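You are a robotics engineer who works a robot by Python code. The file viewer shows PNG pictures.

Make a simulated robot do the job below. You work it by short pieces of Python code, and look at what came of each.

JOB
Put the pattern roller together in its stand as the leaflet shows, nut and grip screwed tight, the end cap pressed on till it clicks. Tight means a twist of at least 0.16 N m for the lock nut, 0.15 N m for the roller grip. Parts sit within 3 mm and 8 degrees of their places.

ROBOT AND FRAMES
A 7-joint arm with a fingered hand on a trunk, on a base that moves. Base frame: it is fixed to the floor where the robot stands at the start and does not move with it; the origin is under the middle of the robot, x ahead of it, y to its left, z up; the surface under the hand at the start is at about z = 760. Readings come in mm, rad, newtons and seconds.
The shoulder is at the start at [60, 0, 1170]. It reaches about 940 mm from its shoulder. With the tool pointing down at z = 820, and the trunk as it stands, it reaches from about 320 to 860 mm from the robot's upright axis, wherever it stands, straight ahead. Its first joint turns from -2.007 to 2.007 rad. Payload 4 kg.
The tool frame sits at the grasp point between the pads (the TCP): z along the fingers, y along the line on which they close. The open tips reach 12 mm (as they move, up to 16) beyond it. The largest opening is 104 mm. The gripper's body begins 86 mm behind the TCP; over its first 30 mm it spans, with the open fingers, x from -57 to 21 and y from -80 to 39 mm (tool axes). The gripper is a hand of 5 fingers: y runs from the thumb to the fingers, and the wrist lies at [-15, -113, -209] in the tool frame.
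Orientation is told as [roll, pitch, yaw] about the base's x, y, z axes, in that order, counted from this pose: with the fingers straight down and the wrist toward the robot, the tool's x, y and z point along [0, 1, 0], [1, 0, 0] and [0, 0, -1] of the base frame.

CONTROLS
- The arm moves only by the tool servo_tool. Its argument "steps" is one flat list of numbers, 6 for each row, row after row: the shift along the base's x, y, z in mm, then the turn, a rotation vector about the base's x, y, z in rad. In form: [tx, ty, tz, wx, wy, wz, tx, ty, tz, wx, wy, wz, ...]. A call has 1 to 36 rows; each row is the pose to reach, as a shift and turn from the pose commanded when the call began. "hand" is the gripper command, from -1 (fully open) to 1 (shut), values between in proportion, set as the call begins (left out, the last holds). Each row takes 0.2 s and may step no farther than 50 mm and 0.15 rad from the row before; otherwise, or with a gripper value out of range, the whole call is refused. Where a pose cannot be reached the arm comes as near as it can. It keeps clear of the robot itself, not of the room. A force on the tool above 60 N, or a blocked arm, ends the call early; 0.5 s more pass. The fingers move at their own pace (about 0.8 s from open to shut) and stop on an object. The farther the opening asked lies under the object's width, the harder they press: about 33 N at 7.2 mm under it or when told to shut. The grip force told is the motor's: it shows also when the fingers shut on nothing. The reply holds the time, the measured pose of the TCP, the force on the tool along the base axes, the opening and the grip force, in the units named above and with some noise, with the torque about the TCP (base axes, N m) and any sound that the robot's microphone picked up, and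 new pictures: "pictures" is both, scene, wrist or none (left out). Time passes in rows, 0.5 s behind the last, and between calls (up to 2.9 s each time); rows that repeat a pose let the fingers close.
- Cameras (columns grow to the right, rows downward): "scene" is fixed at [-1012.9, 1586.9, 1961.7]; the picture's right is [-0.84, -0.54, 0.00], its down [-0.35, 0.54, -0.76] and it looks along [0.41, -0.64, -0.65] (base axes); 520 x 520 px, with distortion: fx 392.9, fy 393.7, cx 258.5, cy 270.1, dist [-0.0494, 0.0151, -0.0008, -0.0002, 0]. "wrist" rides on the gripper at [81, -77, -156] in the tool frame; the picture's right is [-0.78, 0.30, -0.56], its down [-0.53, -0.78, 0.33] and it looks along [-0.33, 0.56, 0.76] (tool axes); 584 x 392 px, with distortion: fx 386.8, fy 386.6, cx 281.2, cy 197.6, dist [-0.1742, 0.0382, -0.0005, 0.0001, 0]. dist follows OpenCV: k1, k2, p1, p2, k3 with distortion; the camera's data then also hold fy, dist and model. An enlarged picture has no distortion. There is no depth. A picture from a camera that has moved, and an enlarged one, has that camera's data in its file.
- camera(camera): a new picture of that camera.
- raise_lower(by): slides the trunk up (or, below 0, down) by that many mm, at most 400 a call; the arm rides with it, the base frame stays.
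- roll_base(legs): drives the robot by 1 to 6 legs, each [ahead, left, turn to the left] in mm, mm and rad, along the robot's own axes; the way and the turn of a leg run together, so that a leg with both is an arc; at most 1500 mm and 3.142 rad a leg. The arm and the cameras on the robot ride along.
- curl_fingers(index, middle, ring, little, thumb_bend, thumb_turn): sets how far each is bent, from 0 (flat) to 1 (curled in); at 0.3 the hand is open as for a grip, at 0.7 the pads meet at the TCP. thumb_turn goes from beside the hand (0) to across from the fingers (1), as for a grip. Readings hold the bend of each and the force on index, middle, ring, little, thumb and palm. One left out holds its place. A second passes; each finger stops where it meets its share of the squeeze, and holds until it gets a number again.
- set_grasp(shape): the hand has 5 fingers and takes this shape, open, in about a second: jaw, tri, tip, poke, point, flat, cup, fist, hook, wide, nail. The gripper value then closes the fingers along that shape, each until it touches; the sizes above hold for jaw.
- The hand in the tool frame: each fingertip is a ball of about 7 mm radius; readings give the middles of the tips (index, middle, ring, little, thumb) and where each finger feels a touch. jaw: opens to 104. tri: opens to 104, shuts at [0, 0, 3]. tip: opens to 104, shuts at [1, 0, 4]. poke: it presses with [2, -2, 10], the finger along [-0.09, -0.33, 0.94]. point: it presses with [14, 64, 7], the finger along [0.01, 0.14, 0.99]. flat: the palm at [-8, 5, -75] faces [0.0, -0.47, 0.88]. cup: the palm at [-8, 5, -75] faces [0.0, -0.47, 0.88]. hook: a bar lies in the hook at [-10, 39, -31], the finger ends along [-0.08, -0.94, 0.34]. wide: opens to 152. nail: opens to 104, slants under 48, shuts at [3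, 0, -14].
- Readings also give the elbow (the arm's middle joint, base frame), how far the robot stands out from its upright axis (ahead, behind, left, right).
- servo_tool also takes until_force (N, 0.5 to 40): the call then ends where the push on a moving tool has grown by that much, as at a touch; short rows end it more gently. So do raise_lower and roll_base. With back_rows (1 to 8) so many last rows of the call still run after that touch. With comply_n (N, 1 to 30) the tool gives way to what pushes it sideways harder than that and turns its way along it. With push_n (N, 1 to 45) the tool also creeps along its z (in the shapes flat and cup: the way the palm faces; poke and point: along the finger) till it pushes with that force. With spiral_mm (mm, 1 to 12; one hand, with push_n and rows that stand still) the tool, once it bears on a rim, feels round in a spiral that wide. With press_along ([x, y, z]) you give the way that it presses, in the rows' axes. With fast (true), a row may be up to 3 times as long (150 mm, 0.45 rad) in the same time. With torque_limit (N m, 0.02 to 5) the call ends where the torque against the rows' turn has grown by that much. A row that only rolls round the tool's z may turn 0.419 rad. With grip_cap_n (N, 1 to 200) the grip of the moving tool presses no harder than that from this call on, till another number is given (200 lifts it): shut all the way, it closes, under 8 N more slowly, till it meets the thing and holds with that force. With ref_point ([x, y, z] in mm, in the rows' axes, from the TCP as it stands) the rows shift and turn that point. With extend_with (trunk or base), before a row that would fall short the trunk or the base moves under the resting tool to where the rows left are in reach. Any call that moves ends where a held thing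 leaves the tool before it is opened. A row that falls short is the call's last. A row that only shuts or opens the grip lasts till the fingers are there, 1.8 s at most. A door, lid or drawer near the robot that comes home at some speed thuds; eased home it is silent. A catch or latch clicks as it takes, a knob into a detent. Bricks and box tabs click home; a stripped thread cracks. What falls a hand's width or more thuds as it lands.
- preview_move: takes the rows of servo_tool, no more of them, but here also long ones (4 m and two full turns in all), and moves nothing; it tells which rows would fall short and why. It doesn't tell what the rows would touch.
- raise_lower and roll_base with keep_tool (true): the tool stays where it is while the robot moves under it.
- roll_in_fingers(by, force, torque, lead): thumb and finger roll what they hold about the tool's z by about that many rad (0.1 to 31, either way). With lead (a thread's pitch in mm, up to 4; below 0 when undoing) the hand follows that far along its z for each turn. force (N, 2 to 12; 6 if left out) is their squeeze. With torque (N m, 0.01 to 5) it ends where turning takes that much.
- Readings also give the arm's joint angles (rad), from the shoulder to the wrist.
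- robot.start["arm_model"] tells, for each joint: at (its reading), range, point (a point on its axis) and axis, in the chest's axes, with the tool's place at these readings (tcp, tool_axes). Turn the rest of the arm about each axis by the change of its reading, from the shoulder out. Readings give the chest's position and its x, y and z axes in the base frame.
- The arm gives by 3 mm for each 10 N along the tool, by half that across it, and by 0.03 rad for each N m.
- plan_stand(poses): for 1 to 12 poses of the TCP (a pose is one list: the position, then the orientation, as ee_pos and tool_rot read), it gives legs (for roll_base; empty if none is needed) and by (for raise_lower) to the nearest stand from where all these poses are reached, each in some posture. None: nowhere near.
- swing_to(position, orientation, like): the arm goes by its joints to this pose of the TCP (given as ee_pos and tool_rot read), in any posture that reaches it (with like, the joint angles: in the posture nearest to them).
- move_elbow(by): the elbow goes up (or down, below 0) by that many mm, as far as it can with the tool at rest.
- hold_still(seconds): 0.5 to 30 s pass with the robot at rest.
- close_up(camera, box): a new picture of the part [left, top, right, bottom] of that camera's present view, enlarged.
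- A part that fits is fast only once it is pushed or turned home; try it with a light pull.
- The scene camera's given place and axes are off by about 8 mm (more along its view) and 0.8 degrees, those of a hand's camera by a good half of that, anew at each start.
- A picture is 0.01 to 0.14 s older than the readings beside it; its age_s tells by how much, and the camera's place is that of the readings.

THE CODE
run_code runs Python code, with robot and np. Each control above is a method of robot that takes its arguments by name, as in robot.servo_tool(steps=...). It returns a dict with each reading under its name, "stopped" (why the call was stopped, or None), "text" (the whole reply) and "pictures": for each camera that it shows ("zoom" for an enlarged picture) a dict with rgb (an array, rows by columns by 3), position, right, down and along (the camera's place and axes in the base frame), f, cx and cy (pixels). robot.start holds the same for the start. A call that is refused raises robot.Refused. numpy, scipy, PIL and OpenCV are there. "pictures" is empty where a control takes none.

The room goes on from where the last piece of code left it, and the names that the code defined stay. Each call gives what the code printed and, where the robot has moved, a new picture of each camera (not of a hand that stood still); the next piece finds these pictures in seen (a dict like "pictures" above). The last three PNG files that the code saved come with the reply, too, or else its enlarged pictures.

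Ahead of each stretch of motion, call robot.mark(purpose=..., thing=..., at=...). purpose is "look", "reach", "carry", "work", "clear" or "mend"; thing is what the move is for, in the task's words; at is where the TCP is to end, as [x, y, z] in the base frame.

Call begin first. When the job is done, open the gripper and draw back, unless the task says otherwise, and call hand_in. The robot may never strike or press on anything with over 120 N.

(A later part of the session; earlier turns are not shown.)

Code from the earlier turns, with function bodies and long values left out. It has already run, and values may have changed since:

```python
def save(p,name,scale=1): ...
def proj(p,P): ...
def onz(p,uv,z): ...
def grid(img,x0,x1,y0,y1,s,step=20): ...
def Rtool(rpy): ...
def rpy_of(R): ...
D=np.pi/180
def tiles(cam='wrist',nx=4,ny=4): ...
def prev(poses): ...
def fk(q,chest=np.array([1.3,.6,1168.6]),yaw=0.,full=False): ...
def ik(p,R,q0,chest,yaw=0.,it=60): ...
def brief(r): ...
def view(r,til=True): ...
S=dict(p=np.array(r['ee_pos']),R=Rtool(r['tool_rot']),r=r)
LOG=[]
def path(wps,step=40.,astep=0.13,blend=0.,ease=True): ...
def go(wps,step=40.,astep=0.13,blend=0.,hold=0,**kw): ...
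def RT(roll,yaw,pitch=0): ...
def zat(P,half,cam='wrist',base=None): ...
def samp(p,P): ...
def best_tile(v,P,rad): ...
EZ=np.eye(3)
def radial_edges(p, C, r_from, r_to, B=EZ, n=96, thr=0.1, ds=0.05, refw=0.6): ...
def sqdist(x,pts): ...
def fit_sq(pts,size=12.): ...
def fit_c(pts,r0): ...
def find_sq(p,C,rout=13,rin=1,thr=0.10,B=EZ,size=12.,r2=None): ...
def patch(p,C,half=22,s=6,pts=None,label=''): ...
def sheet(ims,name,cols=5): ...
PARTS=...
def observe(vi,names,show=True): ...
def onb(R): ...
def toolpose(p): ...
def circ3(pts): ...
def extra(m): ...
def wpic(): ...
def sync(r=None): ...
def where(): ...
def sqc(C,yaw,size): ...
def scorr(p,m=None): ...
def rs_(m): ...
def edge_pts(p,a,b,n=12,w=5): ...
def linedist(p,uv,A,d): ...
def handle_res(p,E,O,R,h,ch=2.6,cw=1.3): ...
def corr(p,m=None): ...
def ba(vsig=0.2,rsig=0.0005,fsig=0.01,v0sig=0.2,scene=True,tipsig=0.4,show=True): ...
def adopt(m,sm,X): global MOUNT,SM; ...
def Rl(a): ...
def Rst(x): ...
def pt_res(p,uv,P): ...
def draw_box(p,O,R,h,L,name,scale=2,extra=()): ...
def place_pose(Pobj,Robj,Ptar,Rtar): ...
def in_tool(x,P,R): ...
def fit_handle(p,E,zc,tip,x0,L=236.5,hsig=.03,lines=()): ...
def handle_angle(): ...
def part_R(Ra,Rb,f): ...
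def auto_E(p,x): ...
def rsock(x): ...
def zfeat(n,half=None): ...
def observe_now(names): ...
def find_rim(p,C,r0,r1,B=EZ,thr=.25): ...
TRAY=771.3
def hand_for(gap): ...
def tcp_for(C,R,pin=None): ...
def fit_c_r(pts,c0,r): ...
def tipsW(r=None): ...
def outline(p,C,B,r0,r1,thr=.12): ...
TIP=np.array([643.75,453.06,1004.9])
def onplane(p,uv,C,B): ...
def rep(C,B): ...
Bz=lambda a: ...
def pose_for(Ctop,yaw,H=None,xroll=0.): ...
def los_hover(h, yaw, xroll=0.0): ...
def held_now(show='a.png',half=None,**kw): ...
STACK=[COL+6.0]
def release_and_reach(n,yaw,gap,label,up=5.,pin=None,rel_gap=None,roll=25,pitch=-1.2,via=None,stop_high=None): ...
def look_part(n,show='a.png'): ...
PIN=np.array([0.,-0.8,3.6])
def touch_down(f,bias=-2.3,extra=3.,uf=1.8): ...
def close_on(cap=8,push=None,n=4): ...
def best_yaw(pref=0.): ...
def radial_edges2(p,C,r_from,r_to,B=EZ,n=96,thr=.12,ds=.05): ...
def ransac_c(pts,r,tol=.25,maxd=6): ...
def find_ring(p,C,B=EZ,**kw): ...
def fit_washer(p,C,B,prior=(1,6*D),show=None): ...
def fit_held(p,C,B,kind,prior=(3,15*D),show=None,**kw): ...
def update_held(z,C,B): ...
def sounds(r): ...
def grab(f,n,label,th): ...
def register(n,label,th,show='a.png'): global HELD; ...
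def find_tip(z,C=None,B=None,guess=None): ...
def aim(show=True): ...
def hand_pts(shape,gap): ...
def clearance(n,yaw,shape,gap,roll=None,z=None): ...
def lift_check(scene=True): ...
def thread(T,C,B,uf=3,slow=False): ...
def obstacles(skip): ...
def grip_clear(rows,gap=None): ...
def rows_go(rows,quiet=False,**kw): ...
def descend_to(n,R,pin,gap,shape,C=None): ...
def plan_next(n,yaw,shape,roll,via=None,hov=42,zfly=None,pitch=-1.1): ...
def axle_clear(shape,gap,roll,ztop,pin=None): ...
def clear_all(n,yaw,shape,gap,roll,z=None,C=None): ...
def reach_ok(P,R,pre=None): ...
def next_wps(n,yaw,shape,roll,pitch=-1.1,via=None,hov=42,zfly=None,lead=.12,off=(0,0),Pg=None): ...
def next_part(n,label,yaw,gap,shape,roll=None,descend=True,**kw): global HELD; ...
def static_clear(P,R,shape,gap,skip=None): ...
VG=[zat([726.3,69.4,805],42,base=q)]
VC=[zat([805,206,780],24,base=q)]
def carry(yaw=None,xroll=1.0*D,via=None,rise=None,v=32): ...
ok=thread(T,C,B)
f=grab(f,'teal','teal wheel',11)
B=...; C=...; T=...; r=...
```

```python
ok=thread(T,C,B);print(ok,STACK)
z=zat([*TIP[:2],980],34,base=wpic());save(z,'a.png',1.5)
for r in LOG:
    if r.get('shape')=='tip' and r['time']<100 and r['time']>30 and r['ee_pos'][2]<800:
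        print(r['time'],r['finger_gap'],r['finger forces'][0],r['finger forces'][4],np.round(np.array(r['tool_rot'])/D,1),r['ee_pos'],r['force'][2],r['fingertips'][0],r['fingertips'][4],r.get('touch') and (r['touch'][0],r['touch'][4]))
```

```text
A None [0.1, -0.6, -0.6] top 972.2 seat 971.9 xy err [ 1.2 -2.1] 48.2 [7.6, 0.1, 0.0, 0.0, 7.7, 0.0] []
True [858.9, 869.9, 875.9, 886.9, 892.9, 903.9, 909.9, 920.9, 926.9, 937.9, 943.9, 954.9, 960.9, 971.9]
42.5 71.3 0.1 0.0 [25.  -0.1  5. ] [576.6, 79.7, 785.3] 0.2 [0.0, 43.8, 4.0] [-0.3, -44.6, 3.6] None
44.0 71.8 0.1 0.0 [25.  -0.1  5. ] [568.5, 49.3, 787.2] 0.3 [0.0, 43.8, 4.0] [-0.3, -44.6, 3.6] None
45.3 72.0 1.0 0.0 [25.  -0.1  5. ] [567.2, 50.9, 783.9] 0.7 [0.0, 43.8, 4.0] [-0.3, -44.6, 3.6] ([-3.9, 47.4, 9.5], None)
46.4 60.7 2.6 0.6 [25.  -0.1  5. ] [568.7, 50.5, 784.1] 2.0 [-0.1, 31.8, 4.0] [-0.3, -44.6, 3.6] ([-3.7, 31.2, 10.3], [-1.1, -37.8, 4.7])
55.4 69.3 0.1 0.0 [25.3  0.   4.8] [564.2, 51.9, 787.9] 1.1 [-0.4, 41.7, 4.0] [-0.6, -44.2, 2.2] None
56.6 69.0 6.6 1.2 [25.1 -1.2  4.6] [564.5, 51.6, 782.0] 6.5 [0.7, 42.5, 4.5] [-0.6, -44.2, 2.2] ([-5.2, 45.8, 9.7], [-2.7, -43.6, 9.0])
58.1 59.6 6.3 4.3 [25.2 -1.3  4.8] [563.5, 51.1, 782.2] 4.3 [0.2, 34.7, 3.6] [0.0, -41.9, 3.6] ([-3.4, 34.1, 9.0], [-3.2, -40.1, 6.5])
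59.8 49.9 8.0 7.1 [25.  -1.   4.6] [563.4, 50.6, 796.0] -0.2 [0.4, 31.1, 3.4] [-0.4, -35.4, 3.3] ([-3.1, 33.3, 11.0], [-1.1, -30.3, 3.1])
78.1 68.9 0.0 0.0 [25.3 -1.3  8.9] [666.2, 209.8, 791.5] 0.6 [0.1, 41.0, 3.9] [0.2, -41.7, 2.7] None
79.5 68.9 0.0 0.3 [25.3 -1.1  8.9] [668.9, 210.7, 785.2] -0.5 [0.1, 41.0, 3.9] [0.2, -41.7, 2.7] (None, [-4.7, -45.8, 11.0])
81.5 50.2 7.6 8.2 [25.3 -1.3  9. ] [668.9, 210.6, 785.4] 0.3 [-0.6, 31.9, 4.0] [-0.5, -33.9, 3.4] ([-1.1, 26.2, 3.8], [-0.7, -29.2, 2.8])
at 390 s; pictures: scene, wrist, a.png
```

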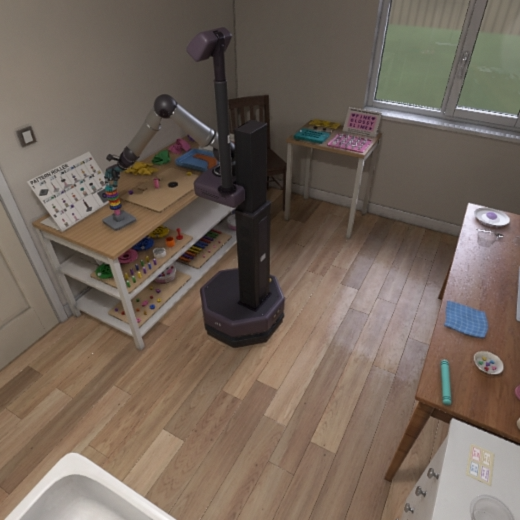

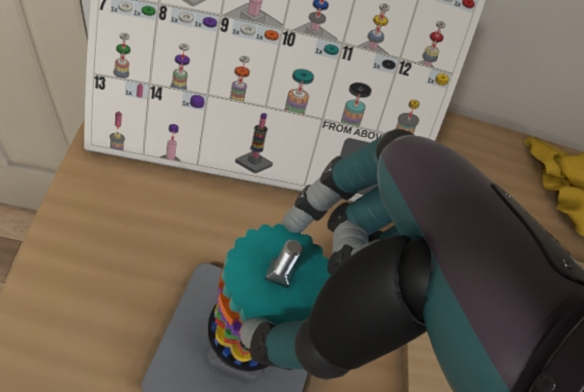

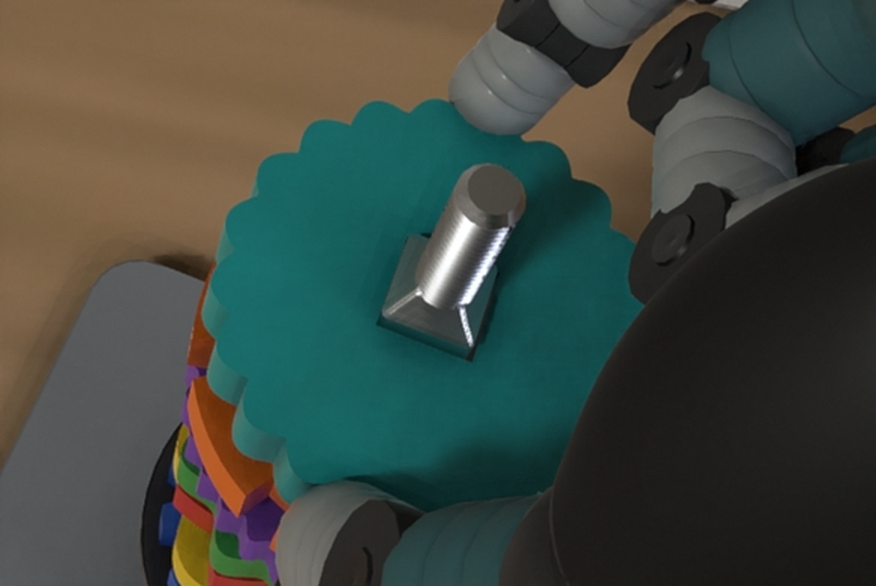

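```python
zs=zat([550,250,771],75,'scene');save(zs,'a.png',1.5)
zs2=zat([660,60,771],260,'scene');save(zs2,'b.png',1.5)
```

```text
at 390 s; pictures: a.png, b.png
```

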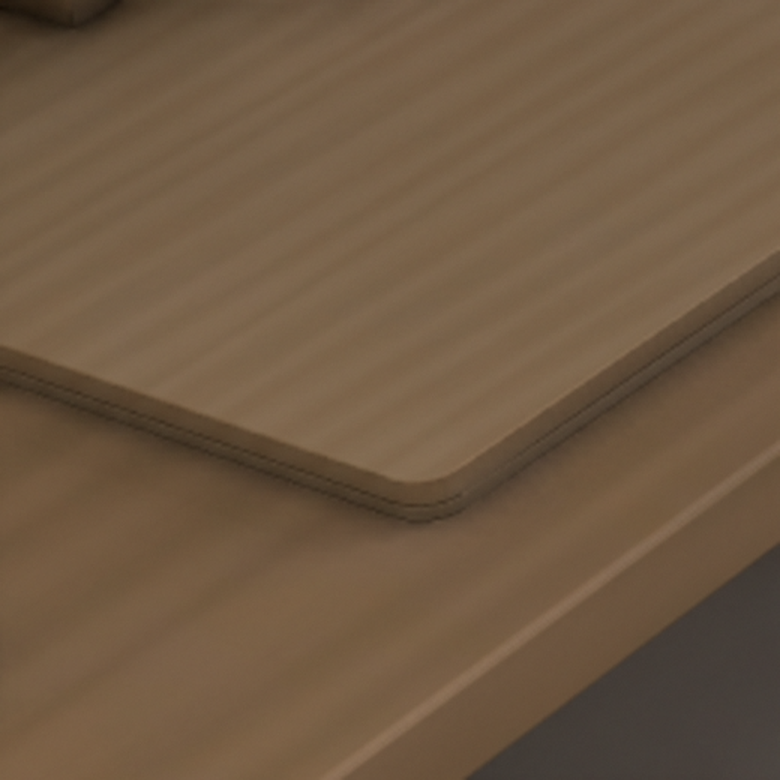

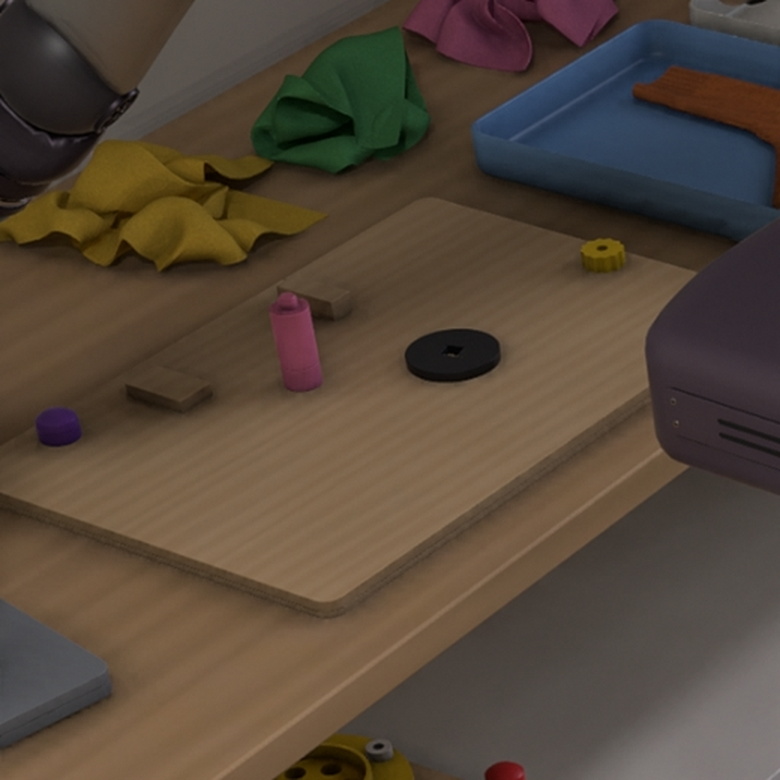

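```python
ps=scorr(zs)
E_=onz(ps,np.array([[0,346],[380,476],[450,474],[780,248],[412,482]])/1.5,TRAY);print(np.round(E_,1))
def inter(a,b,c,d):
    t=np.linalg.solve(np.c_[b-a,c-d],c-a);return a+(b-a)*t[0]
K=inter(*E_[:4,:2]);print(K)
ps2=scorr(zs2);print(np.round(onz(ps2,np.array([[452,350]])/1.5,777.2),1),np.round(onz(ps2,np.array([[602,247]])/1.5,783),1))
```

```text
[[655.8 276.  771.3]
 [526.4 270.5 771.3]
 [511.9 260.4 771.3]
 [516.8 130.3 771.3]
 [517.5 268.3 771.3]]
[511.5717674  269.92098922]
[[661.9  -9.8 777.2]] [[ 667.2 -173.1  783. ]]
at 390 s; pictures: none, as the robot has not moved
```

```python
bis=np.array([np.cos(-42.7*D),np.sin(-42.7*D)]);GOAL=K+24.5*bis;print(GOAL,PIN)
u=GOAL-PARTS['blk2'][:2];u/=np.linalg.norm(u);yaw0=np.arctan2(u[1],u[0])/D-90;print(yaw0)
R=RT(25,yaw0,-1.1);M=np.r_[PARTS['blk2'][:2]-u*39,TRAY+9];Pg=tcp_for(M,R,PIN)
wps,rows,rel,R,pin,Pg,was=next_wps('blk2',yaw0,'tip',25,Pg=Pg,hov=30)
wps=wps+[(Pg+[0,0,8],R,12),(Pg+[0,0,4],R,4)]
rows=np.r_[np.zeros((2,6)),path(wps,blend=1.2)]
print(grip_clear(rows,68),robot.preview_move(steps=[float(x) for x in rows.ravel()])['text'][:30])
R9=RT(25,47,-1.1);print(reach_ok(tcp_for([*GOAL,TRAY+3],R9,PIN),R9)[:30])
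if grip_clear(rows,68)>12:
    k=2+int(np.nonzero(np.linalg.norm(rows[2:,:3],axis=1)>38)[0][0])+1
    robot.mark(purpose='clear',thing='teal wheel',at=list(S['p']+rows[k-1,:3]))
    r=rows_go(rows[:k],hand=hand_for(68),quiet=True);HELD=None;print(r['stopped'],r['finger forces'],sounds(r))
    if not r['stopped'] and max(r['finger forces'])<1:
        robot.mark(purpose='reach',thing='black disc',at=list(Pg))
        r=go(wps[2:],blend=1.2,hand=hand_for(26),quiet=True);print(r['stopped'],r['finger_gap'],r['force'],r['finger forces'],sounds(r))
        f=look_part('blk2')
```

```text
[529.57717498 253.30607731] [ 0.  -0.8  3.6]
26.707065488617715
49.59917461232807 every row is in reach
fingerti
every row is in reach
fingerti
None [0.0, 0.0, 0.0, 0.0, 0.1, 0.0] []
None 27.6 [-0.6, 0.4, -0.5] [0.0, 0.0, 0.0, 0.0, 0.0, 0.1] []
blk2 [660.3  -7.8 777. ] moved [-1.3  1.3] yaw 16.8 n 92 tips [694.6 -33.7 784.5] [658.9 -51.7 784. ] off [-16.4  34.9  -7.2]
at 397 s; pictures: scene, wrist, a.png
```

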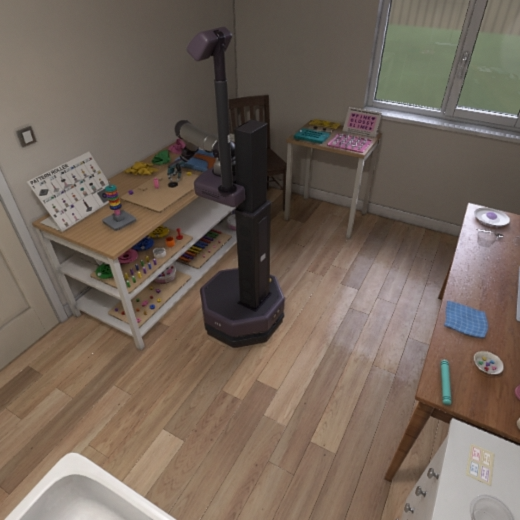

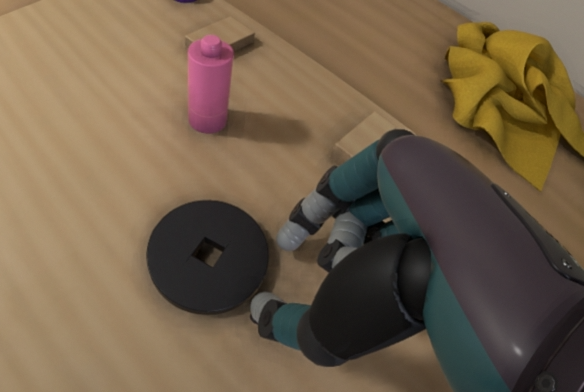

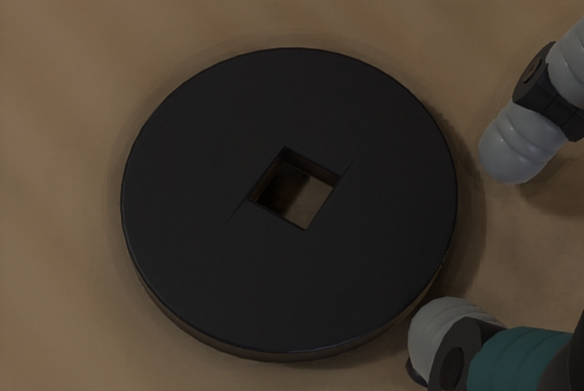

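```python
VG.append(zat([726.3,69.4,805],40,base=wpic()))
sync();a,b=tipsW();pin=S['R'].T@((a+b)/2-S['p']);half=np.linalg.norm(a-b)/2;back=np.sqrt(38.1**2-half**2);print(pin,half,back)
C0=f['C'][:2]
def push_pose(c,yaw,zz):
    R=RT(25,yaw,-1.1);xh=np.array([-np.sin(yaw*D),np.cos(yaw*D)]);return tcp_for([*(c-xh*back),zz],R,pin),R
zz=TRAY+9.6
wps=[(*push_pose(C0-u*1.5,yaw0,zz),3),(*push_pose(C0+u*8,yaw0,zz),6),(*push_pose(C0+u*120,yaw0,zz),24),(*push_pose(GOAL-u*22,38,zz),24),(*push_pose(GOAL,39,zz),9)]
rows=path(wps,blend=1.2);print(len(rows),grip_clear(rows),robot.preview_move(steps=[float(x) for x in rows.ravel()])['text'][:30])
robot.mark(purpose='work',thing='black disc',at=list(wps[-1][0]))
r=rows_go(rows,push_n=1.5,press_along=[0,0,-1],quiet=True);print(r['stopped'],r['force'],r['finger forces'],r['finger_gap'],sounds(r),r['time'])
PARTS['blk2']=np.r_[GOAL,777.2];f=look_part('blk2')
zk=zat([*K,TRAY],60,'scene');save(zk,'b.png',1.3)
```

```text
[-0.1  -0.85  3.7 ] 19.950501246835866 32.45901261591302
19 34.12186562390958 every row is in reach
fingerti
None [1.1, -0.8, 3.3] [0.1, 0.1, 0.1, 0.1, 2.4, 0.1] 26.8 [] 401.2
blk2 [530.5 256.6 777.2] moved [0.9 3.3] yaw 26.8 n 90 tips [565.8 242.2 781.4] [534.8 217.1 781. ] off [-19.8  27.   -4. ]
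at 401 s; pictures: scene, wrist, a.png, b.png
```

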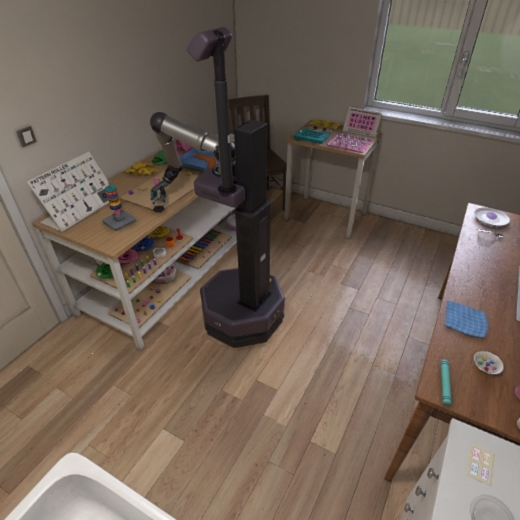

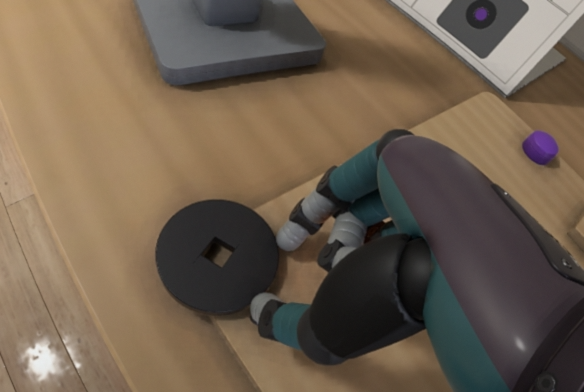

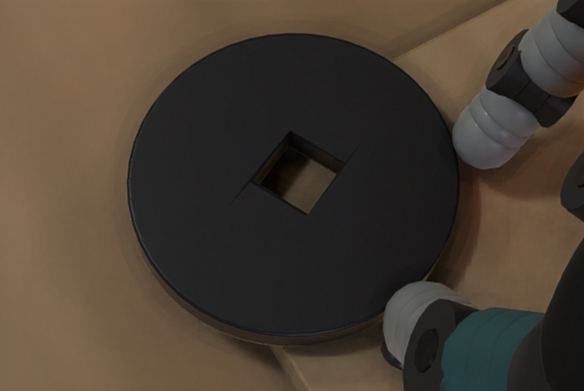

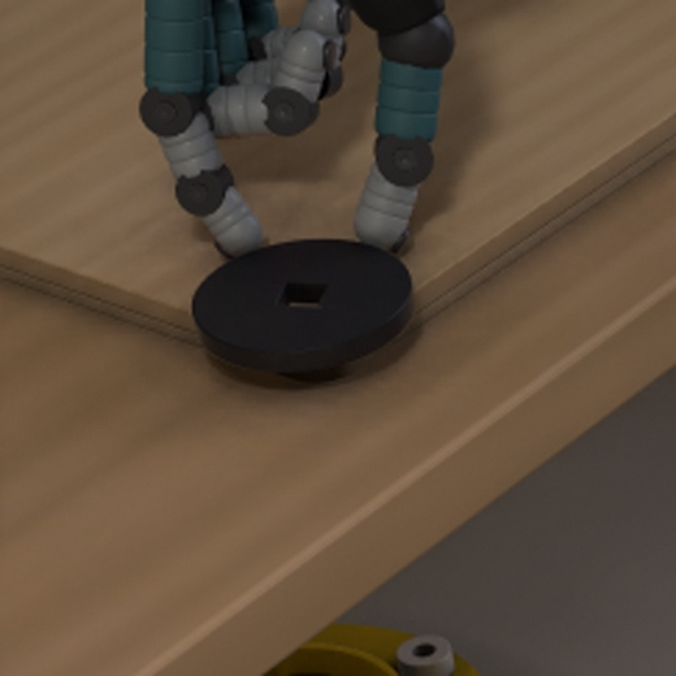

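```python
p=corr(f['z']);e=onz(p,np.array([[393,58],[510,0],[283,348],[308,391]],float),TRAY)[:,:2];C=f['C']
nl=np.array([-np.sin(2.3*D),np.cos(2.3*D)]);nf=np.array([-np.cos(2.3*D),-np.sin(2.3*D)])
dl=np.mean((e[:2]-C[:2])@nl);df=np.mean((e[2:]-C[:2])@nf);print('edges from centre',dl,df,(e[:2]-C[:2])@nl,(e[2:]-C[:2])@nf)
best=max([(min(36*np.sin((y-2.3)*D)-dl,36*np.cos((y-2.3)*D)-df),y) for y in range(35,56)]);print(best)
yw=best[1];R=RT(25,yw,-0.6);sync()
Pg=tcp_for([*C[:2],TRAY+3.8],R,PIN);xh=np.array([-np.sin(yw*D),np.cos(yw*D),0])
up=S['p']+[0,0,2.5]-xh*1.
wps=[(up,None,1.2),(Pg+[0,0,9]-xh*3,R,11),(Pg,R,3.5)]
rows=path(wps,blend=.8);print(np.round(rows[:,:3],1))
if best[0]>5.5:
    robot.mark(purpose='reach',thing='black disc',at=list(Pg))
    r=rows_go(np.r_[rows[:1]*.5,rows],hand=hand_for(73),quiet=True);print(r['stopped'],r['force'],r['finger forces'],r['finger_gap'],sounds(r))
    PARTS['blk2']=C;f=look_part('blk2');zk=zat([*K,TRAY+10],60,'scene');save(zk,'b.png',1.3)
```

```text
edges from centre 14.45229571250291 18.718929236200356 [14.69409254 14.21049888] [18.63210667 18.8057518 ]
(np.float64(8.57390686691512), 43)
[[  0.2  -0.2   0.6]
 [  0.5  -0.5   1.7]
 [ -0.9   1.4   2.5]
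 [ -6.9   9.8   2.6]
 [-13.   18.3   2.7]
 [-17.7  24.8   1.9]
 [-18.6  25.8  -1.2]
 [-19.3  26.6  -4.4]
 [-19.7  27.   -6.2]]
None [0.1, -0.1, -0.6] [0.0, 0.0, 0.1, 0.1, 0.0, 0.0] 71.0 []
blk2 [529.9 254.5 777.2] moved [-0.5 -2.1] yaw 27.0 n 89 tips [561.4 284.4 774.9] [498.  224.7 774.5] off [ 0.3 -0.   2.5]
at 405 s; pictures: scene, wrist, a.png, b.png
```

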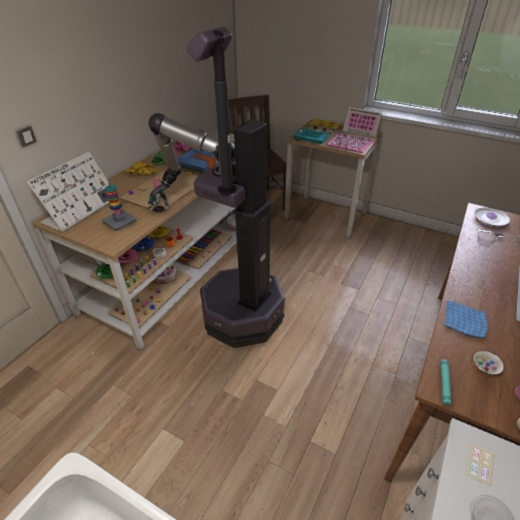

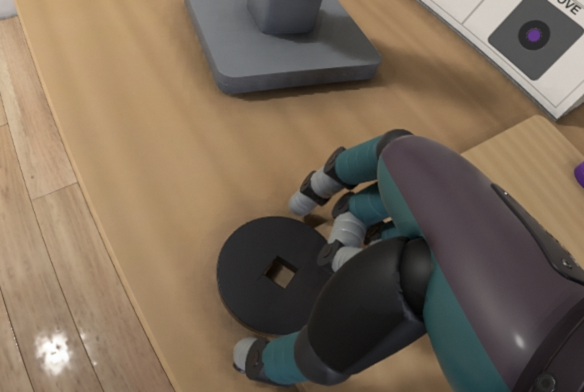

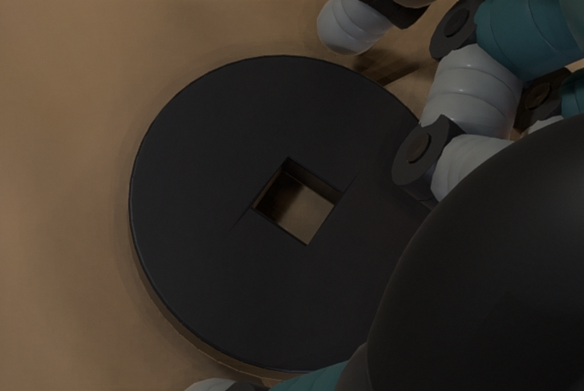

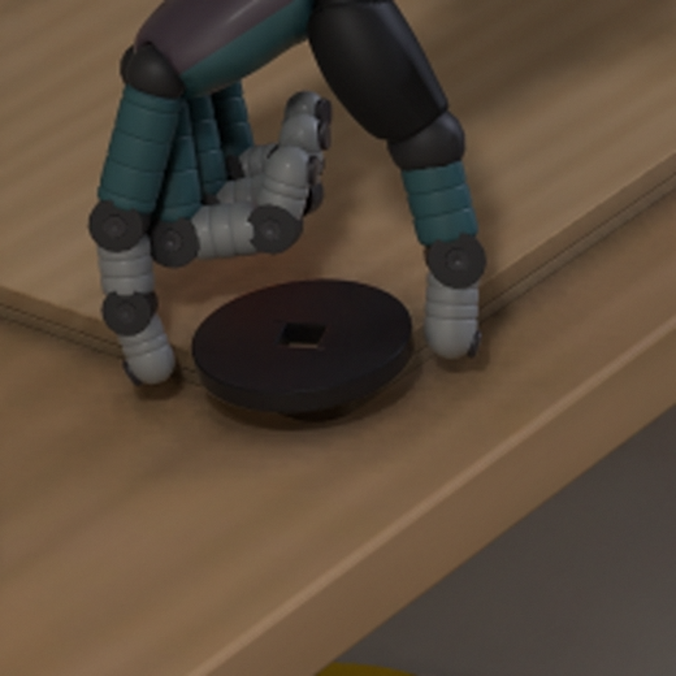

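```python
close_on(7)
f=register('blk2','black disc',6)
if f is not None:
    lift_check(False)
    z,C,B=held_now('a.png',prior=(1.5,8*D))
```

```text
gap 58.1 [6.9, 0.1, 0.0, 0.0, 7.0, 0.0] [-0.2, 0.4, -0.5] [-0.5, 34.8, 4.0] [-0.7, -38.5, 2.6] [[0.6, 31.1, 3.6], None, None, None, [-0.3, -32.9, 3.4]]
blk2 [529.8 255.1 777.2] moved [-0.7 -1.5] yaw 26.7 n 86 tips [555.5 277.7 775.6] [502.4 227.2 775.6] off [0.9 2.7 1.6]
in tool [1.3 0.6 2.5]
None 58.1 [7.0, 0.0, 0.1, 0.0, 7.1, 0.0] [-0.5, 34.8, 4.0] [-0.7, -38.5, 2.6] [[0.0, 31.0, 4.6], None, None, None, [0.2, -32.7, 2.8]]
held {'C': [530.13, 254.63, 793.03], 'tilt_xy_yaw': [-0.03, -0.82, 25.49]} (69, 49) expected {'C': [530.41, 254.94, 791.91], 'tilt_xy_yaw': [-0.0, -0.08, 26.66]}
at 408 s; pictures: scene, wrist, a.png
```

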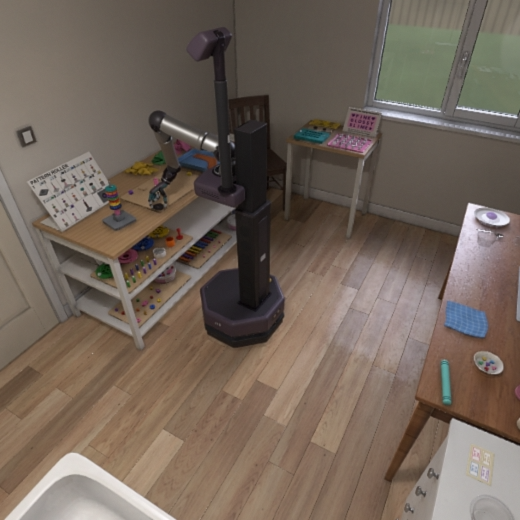

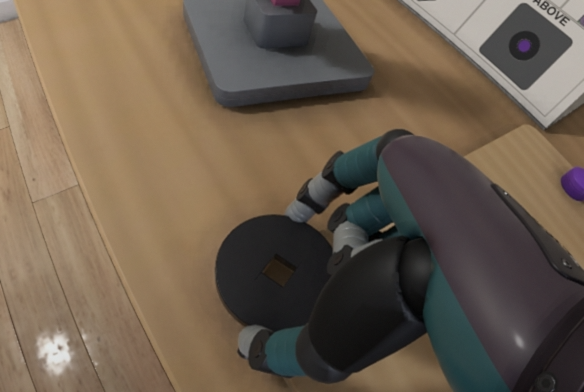

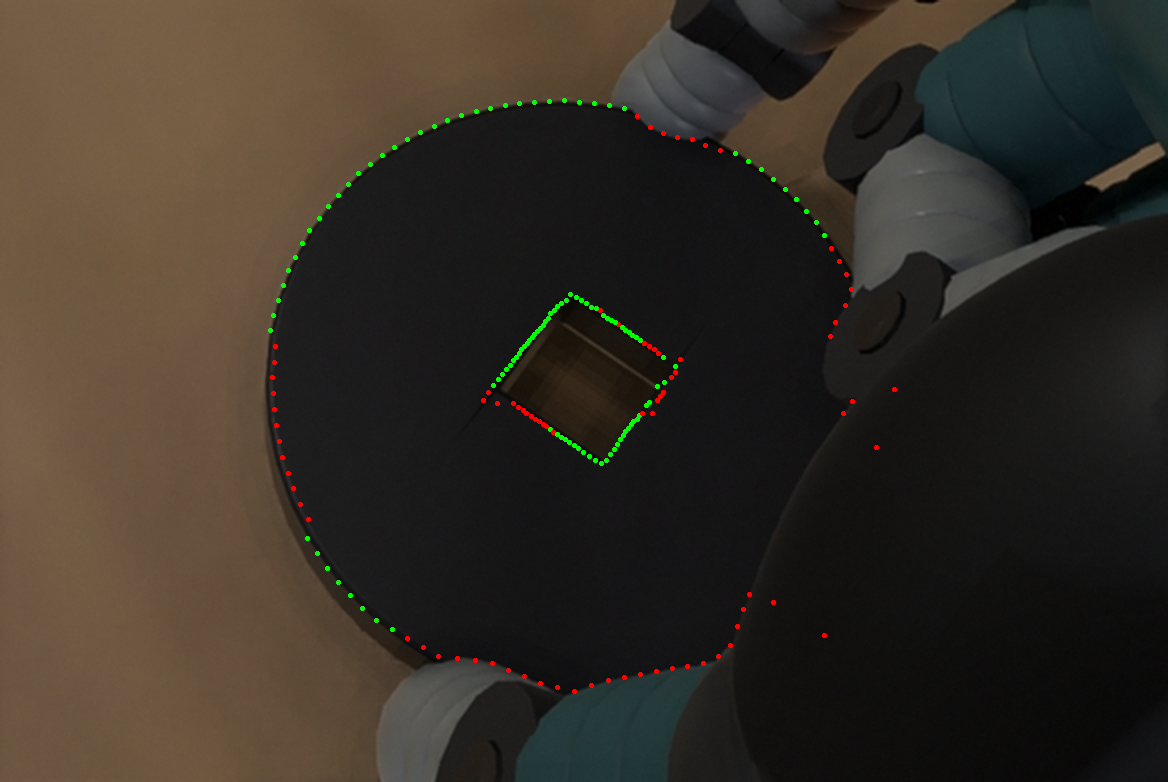

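```python
r=carry(xroll=0.5*D)
if r is not None and not r['stopped']: T,C,B=aim()
```

```text
None gap 58.1 [6.9, 0.0, 0.1, 0.0, 6.9, 0.0] [-0.827, 0.717, -0.517, 1.693, -1.484, -0.4, 2.224] [25.8 -0.7  8.1] [[-0.4, 30.5, 4.2], None, None, None, [0.2, -33.2, 3.3]] []
held {'C': [638.47, 453.89, 1020.07], 'tilt_xy_yaw': [-0.09, 1.22, -9.05]} (65, 59) expected {'C': [638.66, 454.18, 1018.48], 'tilt_xy_yaw': [0.45, 0.34, -8.06]}
tip [ 643.9   453.36 1004.9 ] 0.4 d [  5.43  -0.53 -15.17]
at 411 s; pictures: scene, wrist, a.png
```

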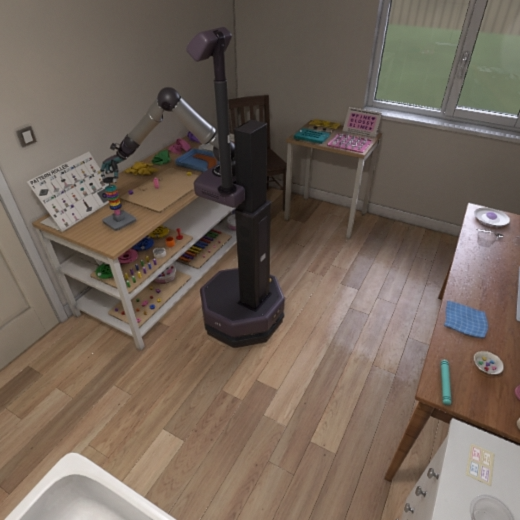

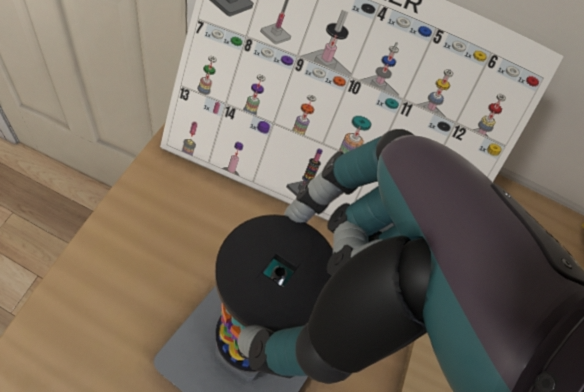

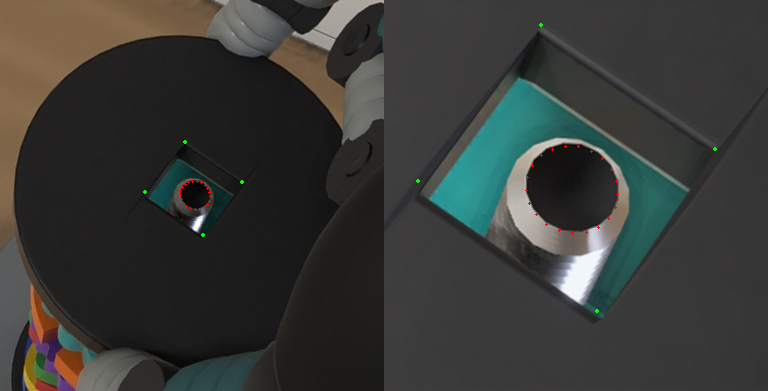

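```python
P_,R_=toolpose(wpic());Ce=P_+R_@HELD['c'];Be=R_@HELD['B']
ok=thread(T,(C+Ce)/2,Be);print(ok,STACK)
z=zat([*TIP[:2],982],26,base=wpic());save(z,'a.png',1.5)
zs=zat([*TIP[:2],915],110,'scene');save(zs,'b.png',1.5)
```

```text
A None [-0.5, 0.4, -0.5] top 978.4 seat 977.9 xy err [0.3 0.7] 58.1 [7.0, 0.0, 0.0, 0.0, 7.0, 0.0] []
True [858.9, 869.9, 875.9, 886.9, 892.9, 903.9, 909.9, 920.9, 926.9, 937.9, 943.9, 954.9, 960.9, 971.9, 977.9]
at 414 s; pictures: scene, wrist, a.png, b.png
```

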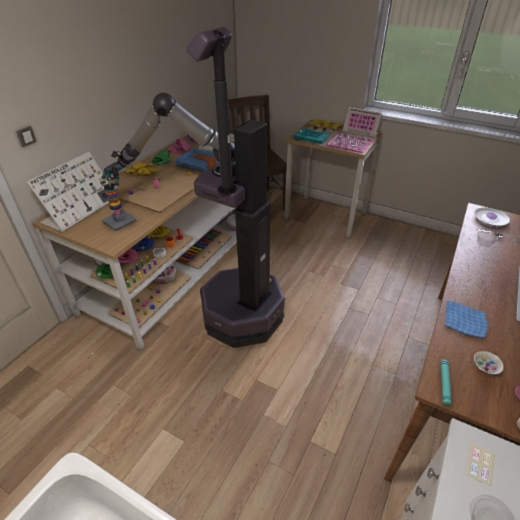

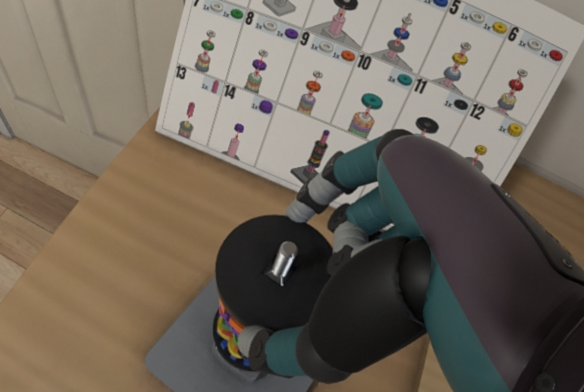

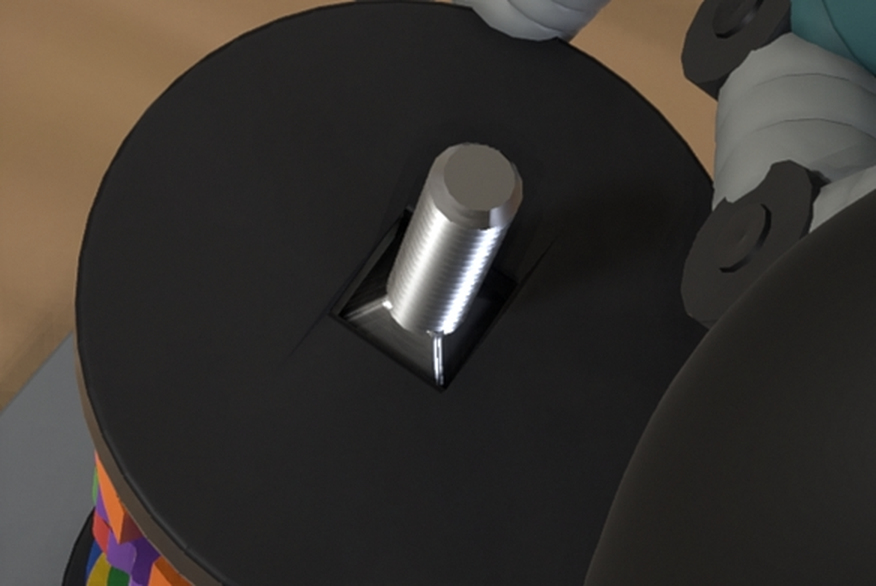

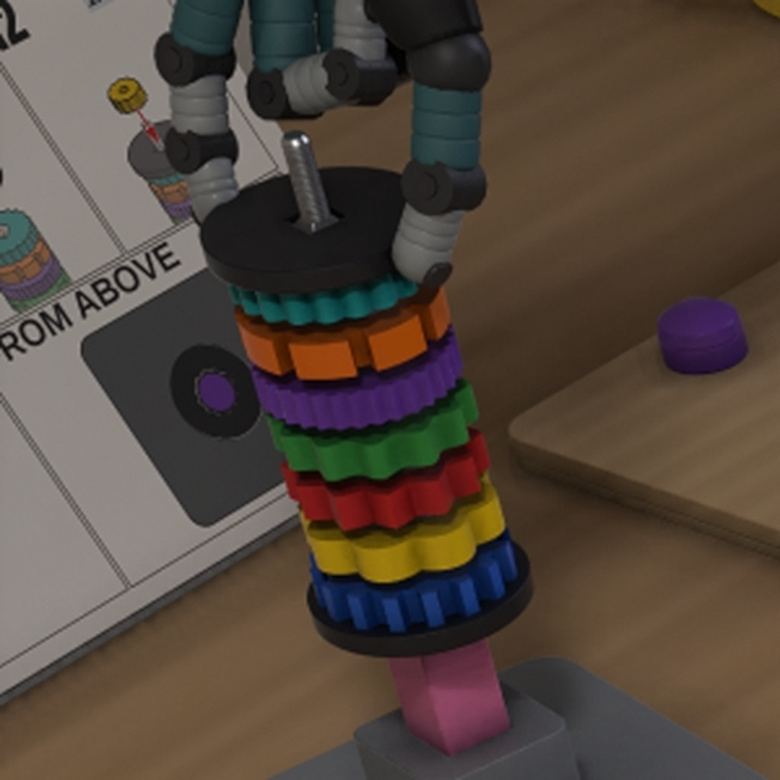

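```python
zt=zat([*TIP[:2],992],14,base=wpic());save(zt,'a.png',1.5);p=corr(zt)
zz=np.arange(981,1003,.02);cam=p['position'][:2]-TIP[:2];a0=np.arctan2(cam[1],cam[0])
from scipy import ndimage
g=zt['rgb'].astype(float).mean(2);sp=0
for da in np.arange(-.7,.9,.05):
    Pp=np.c_[np.tile(T[:2]+3.9*np.array([np.cos(a0+da),np.sin(a0+da)]),(len(zz),1)),zz];uv=proj(p,Pp)
    v=ndimage.map_coordinates(g,[uv[:,1],uv[:,0]],order=1);v=v-ndimage.gaussian_filter1d(v,120)
    sp=sp+np.abs(np.fft.rfft(v*np.hanning(len(v)),16384))**2
fr=np.fft.rfftfreq(16384,.02);m=(fr>.2)&(fr<2);i=np.argsort(-sp*m)[:1];print('pitch',1/fr[i])
PARTS['nut']=np.array([668,-173.7,783.])
def ja(t):
    return t[:110].replace('\n',' ')
for yaw in (-20,0,10,20,30,40,55):
    R=RT(0,yaw,0);print(yaw,'nut',ja(reach_ok(tcp_for([*PARTS['nut'][:2],TRAY+8],R,PIN),R,pre=[(S['p']+[0,-100,40],None,200)]))[:60],'| axle',ja(reach_ok(tcp_for([*TIP[:2],986],R,PIN),R)))
print(robot.start['arm_model'])
```

```text
pitch [1.25547893]
-20 nut every row is in reach fingertips at the last pose, as now be | axle every row is in reach fingertips at the last pose, as now bent (base frame): [[678.0, 440.0, 987.0], [640.0, 4
0 nut every row is in reach fingertips at the last pose, as now be | axle every row is in reach fingertips at the last pose, as now bent (base frame): [[681.0, 453.0, 987.0], [643.0, 4
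10 nut every row is in reach fingertips at the last pose, as now be | axle every row is in reach fingertips at the last pose, as now bent (base frame): [[680.0, 459.0, 987.0], [644.0, 4
20 nut every row is in reach fingertips at the last pose, as now be | axle every row is in reach fingertips at the last pose, as now bent (base frame): [[678.0, 465.0, 987.0], [645.0, 4
30 nut every row is in reach fingertips at the last pose, as now be | axle every row is in reach fingertips at the last pose, as now bent (base frame): [[676.0, 471.0, 987.0], [647.0, 4
40 nut every row is in reach fingertips at the last pose, as now be | axle every row is in reach fingertips at the last pose, as now bent (base frame): [[672.0, 476.0, 987.0], [648.0, 4
55 nut every row is in reach fingertips at the last pose, as now be | axle every row is in reach fingertips at the last pose, as now bent (base frame): [[665.0, 482.0, 987.0], [650.0, 4
{'at': [-0.18483, 0.48555, 0.11816, 1.98426, 1.75999, -0.22131, -1.56399], 'range': [[-1.95477, 1.95477], [-0.31416, 2.70526], [-2.56563, 2.56563], [0.03491, 2.6529], [-2.86234, 2.86234], [-2.00713, 2.00713], [-3.00197, 3.00197]], 'point': [[58.6, -1.0, -99.8], [58.4, -1.1, 0.2], [106.5, 7.8, 93.1], [218.6, 28.6, 310.0], [284.3, 53.2, 222.8], [424.2, 105.7, 37.4], [466.4, 105.7, -18.4]], 'axis': [[0.0014, 0.001, -1.0], [-0.1837, 0.983, 0.0007], [0.4575, 0.0849, 0.8851], [-0.2851, 0.9569, 0.0556], [0.5874, 0.2202, -0.7787], [0.7975, 0.0061, 0.6033], [0.6033, 0.0008, -0.7975]], 'slides': [False, False, False, False, False, False, False], 'tcp': [538.0, 120.9, -171.6], 'tool_axes': [[0.0001, 1.0, 0.0011], [1.0, -0.0001, 0.0019], [0.0019, 0.0011, -1.0]]}
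at 414 s; pictures: scene, wrist, a.png
```

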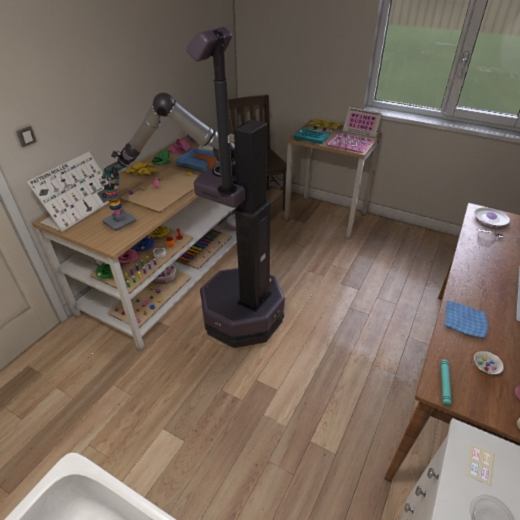

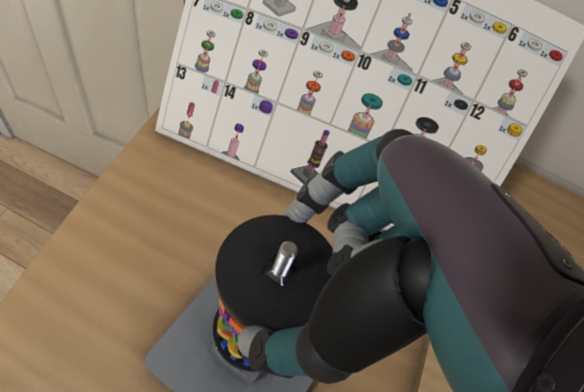

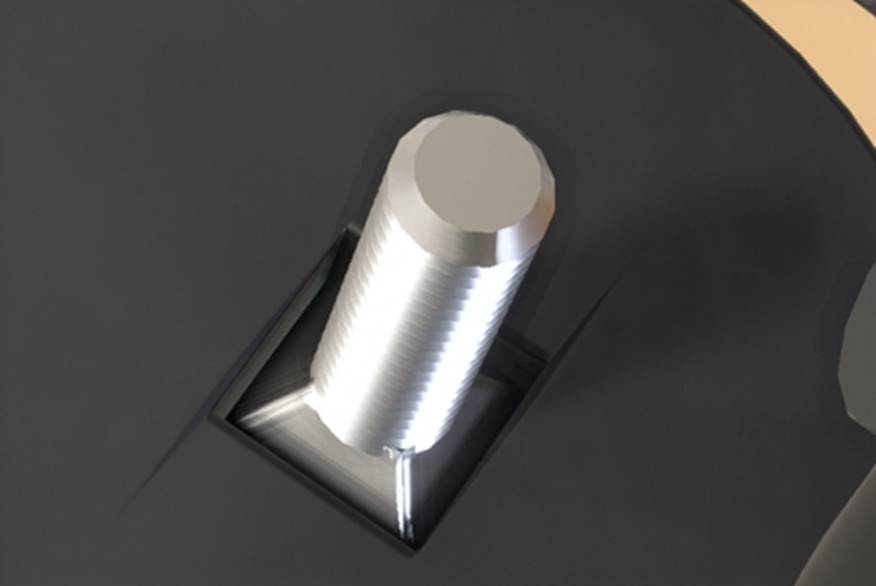

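```python
R=RT(0,10,-0.8);Pg=tcp_for([*PARTS['nut'][:2],TRAY+8.3],R,PIN)
wps,rows,rel,R,pin,Pg,was=next_wps('nut',10,'tip',0.,pitch=-.8,Pg=Pg,hov=26,zfly=860,lead=.08)
print(len(rows),grip_clear(rows,74),robot.preview_move(steps=[float(x) for x in rows.ravel()])['text'][:30],static_clear(Pg,R,'tip',46,'nut'))
if grip_clear(rows,74)>12:
    k=2+int(np.nonzero(np.linalg.norm(rows[2:,:3],axis=1)>38)[0][0])+1
    robot.mark(purpose='clear',thing='black disc',at=list(S['p']+rows[k-1,:3]))
    r=rows_go(rows[:k],hand=hand_for(74),quiet=True);HELD=None;print(r['stopped'],r['finger forces'],sounds(r))
    if not r['stopped'] and max(r['finger forces'])<1:
        robot.mark(purpose='reach',thing='lock nut',at=list(Pg))
        r=go(wps[2:],blend=1.2,hand=hand_for(44),quiet=True);print(r['stopped'],r['finger_gap'],r['force'],r['finger forces'],r['joint angles'],sounds(r))
        zn=zat(PARTS['nut']-[0,0,5],22,base=wpic());save(zn,'a.png',1.5)
        zs=zat([*TIP[:2],975],50,'scene');save(zs,'b.png',1.3)
```

```text
21 56.73073662503954 every row is in reach
fingerti {}
None [0.0, 0.1, 0.0, 0.0, 0.0, 0.0] []
None 43.6 [0.4, 0.1, -0.5] [0.0, 0.0, 0.0, 0.0, 0.0, 0.0] [0.243, 1.375, -0.745, 1.237, -1.299, -0.946, 1.251] []
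at 420 s; pictures: scene, wrist, a.png, b.png
```

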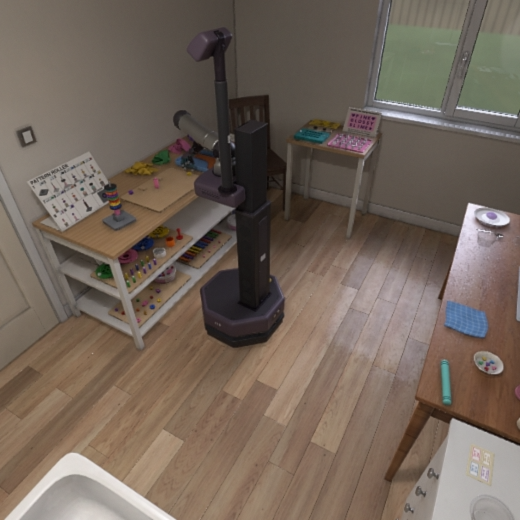

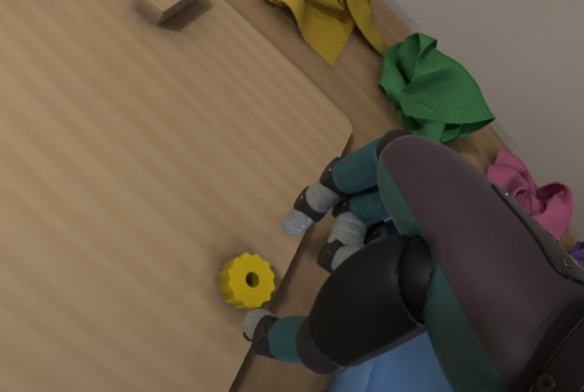

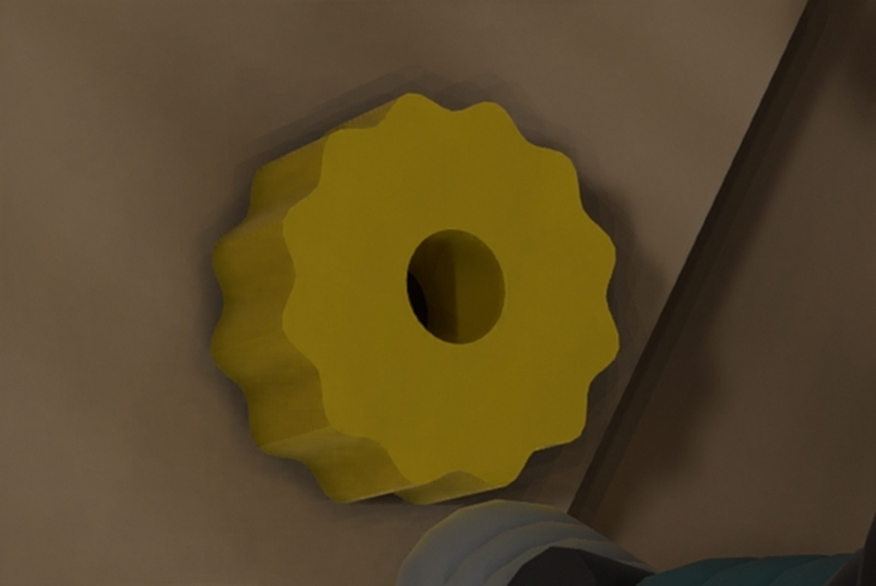

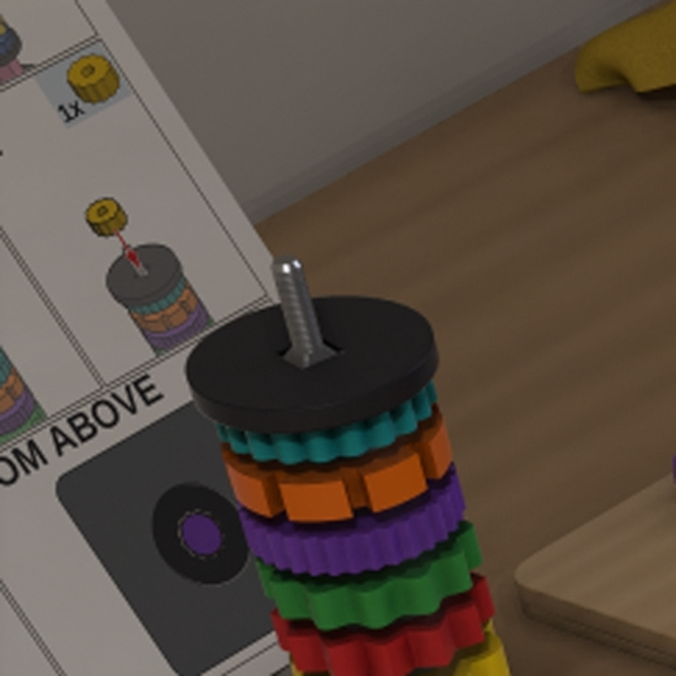

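```python
p=corr(zn)
top=np.array([[412,94],[492,102],[566,155],[613,245],[619,345],[580,438],[507,486],[415,482],[332,425],[284,320],[285,225],[330,133]])/1.5
pairs=[((258,170),(330,133)),((214,255),(285,225)),((213,345),(284,320)),((258,447),(332,425)),((340,502),(415,482))]
hs=[]
for b_,t_ in pairs:
    Pb=onz(p,np.array(b_)/1.5,TRAY);zz=np.arange(775,795,.1);e=[np.linalg.norm(onz(p,np.array(t_)/1.5,z_)[:2]-Pb[:2]) for z_ in zz];hs.append((zz[np.argmin(e)]-TRAY,min(e)))
print(np.round(hs,2));H=np.median([h[0] for h in hs])
Pt=onz(p,top,TRAY+H);Cn=Pt.mean(0);d=Pt[:,:2]-Cn[:2];print(Cn,np.round(np.linalg.norm(d,axis=1),1),np.round(np.arctan2(d[:,1],d[:,0])/D%30,1))
pts=radial_edges(p,Cn,7,2,EZ,thr=.05);print(len(pts),np.round(np.percentile(np.linalg.norm(pts,axis=1),[10,50,90]),2))
print(onz(p,np.array([[407,280],[505,292],[452,229],[460,344]])/1.5,TRAY+H)-Cn)
print(tipsW())
```

```text
[[12.3   0.26]
 [12.    0.02]
 [11.8   0.06]
 [12.    0.03]
 [11.7   0.1 ]]
[ 666.35260953 -172.61490802  783.3       ] [15.  15.1 15.1 15.1 15.2 15.4 15.3 15.2 15.2 15.  15.  15.3] [17.7 19.8 20.2 19.3 19.2 17.9 19.1 19.  18.9 16.9 20.  18.6]
96 [4.25 4.33 4.42]
[[-2.27924544  3.63135892  0.        ]
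 [ 2.18565004 -3.77037691  0.        ]
 [ 3.40441588  2.59016725  0.        ]
 [-3.5599655  -2.65347353  0.        ]]
(array([ 695.46294157, -169.29485822,  805.71630333]), array([ 636.98387935, -179.79958747,  806.42337115]))
at 420 s; pictures: none, as the robot has not moved
```

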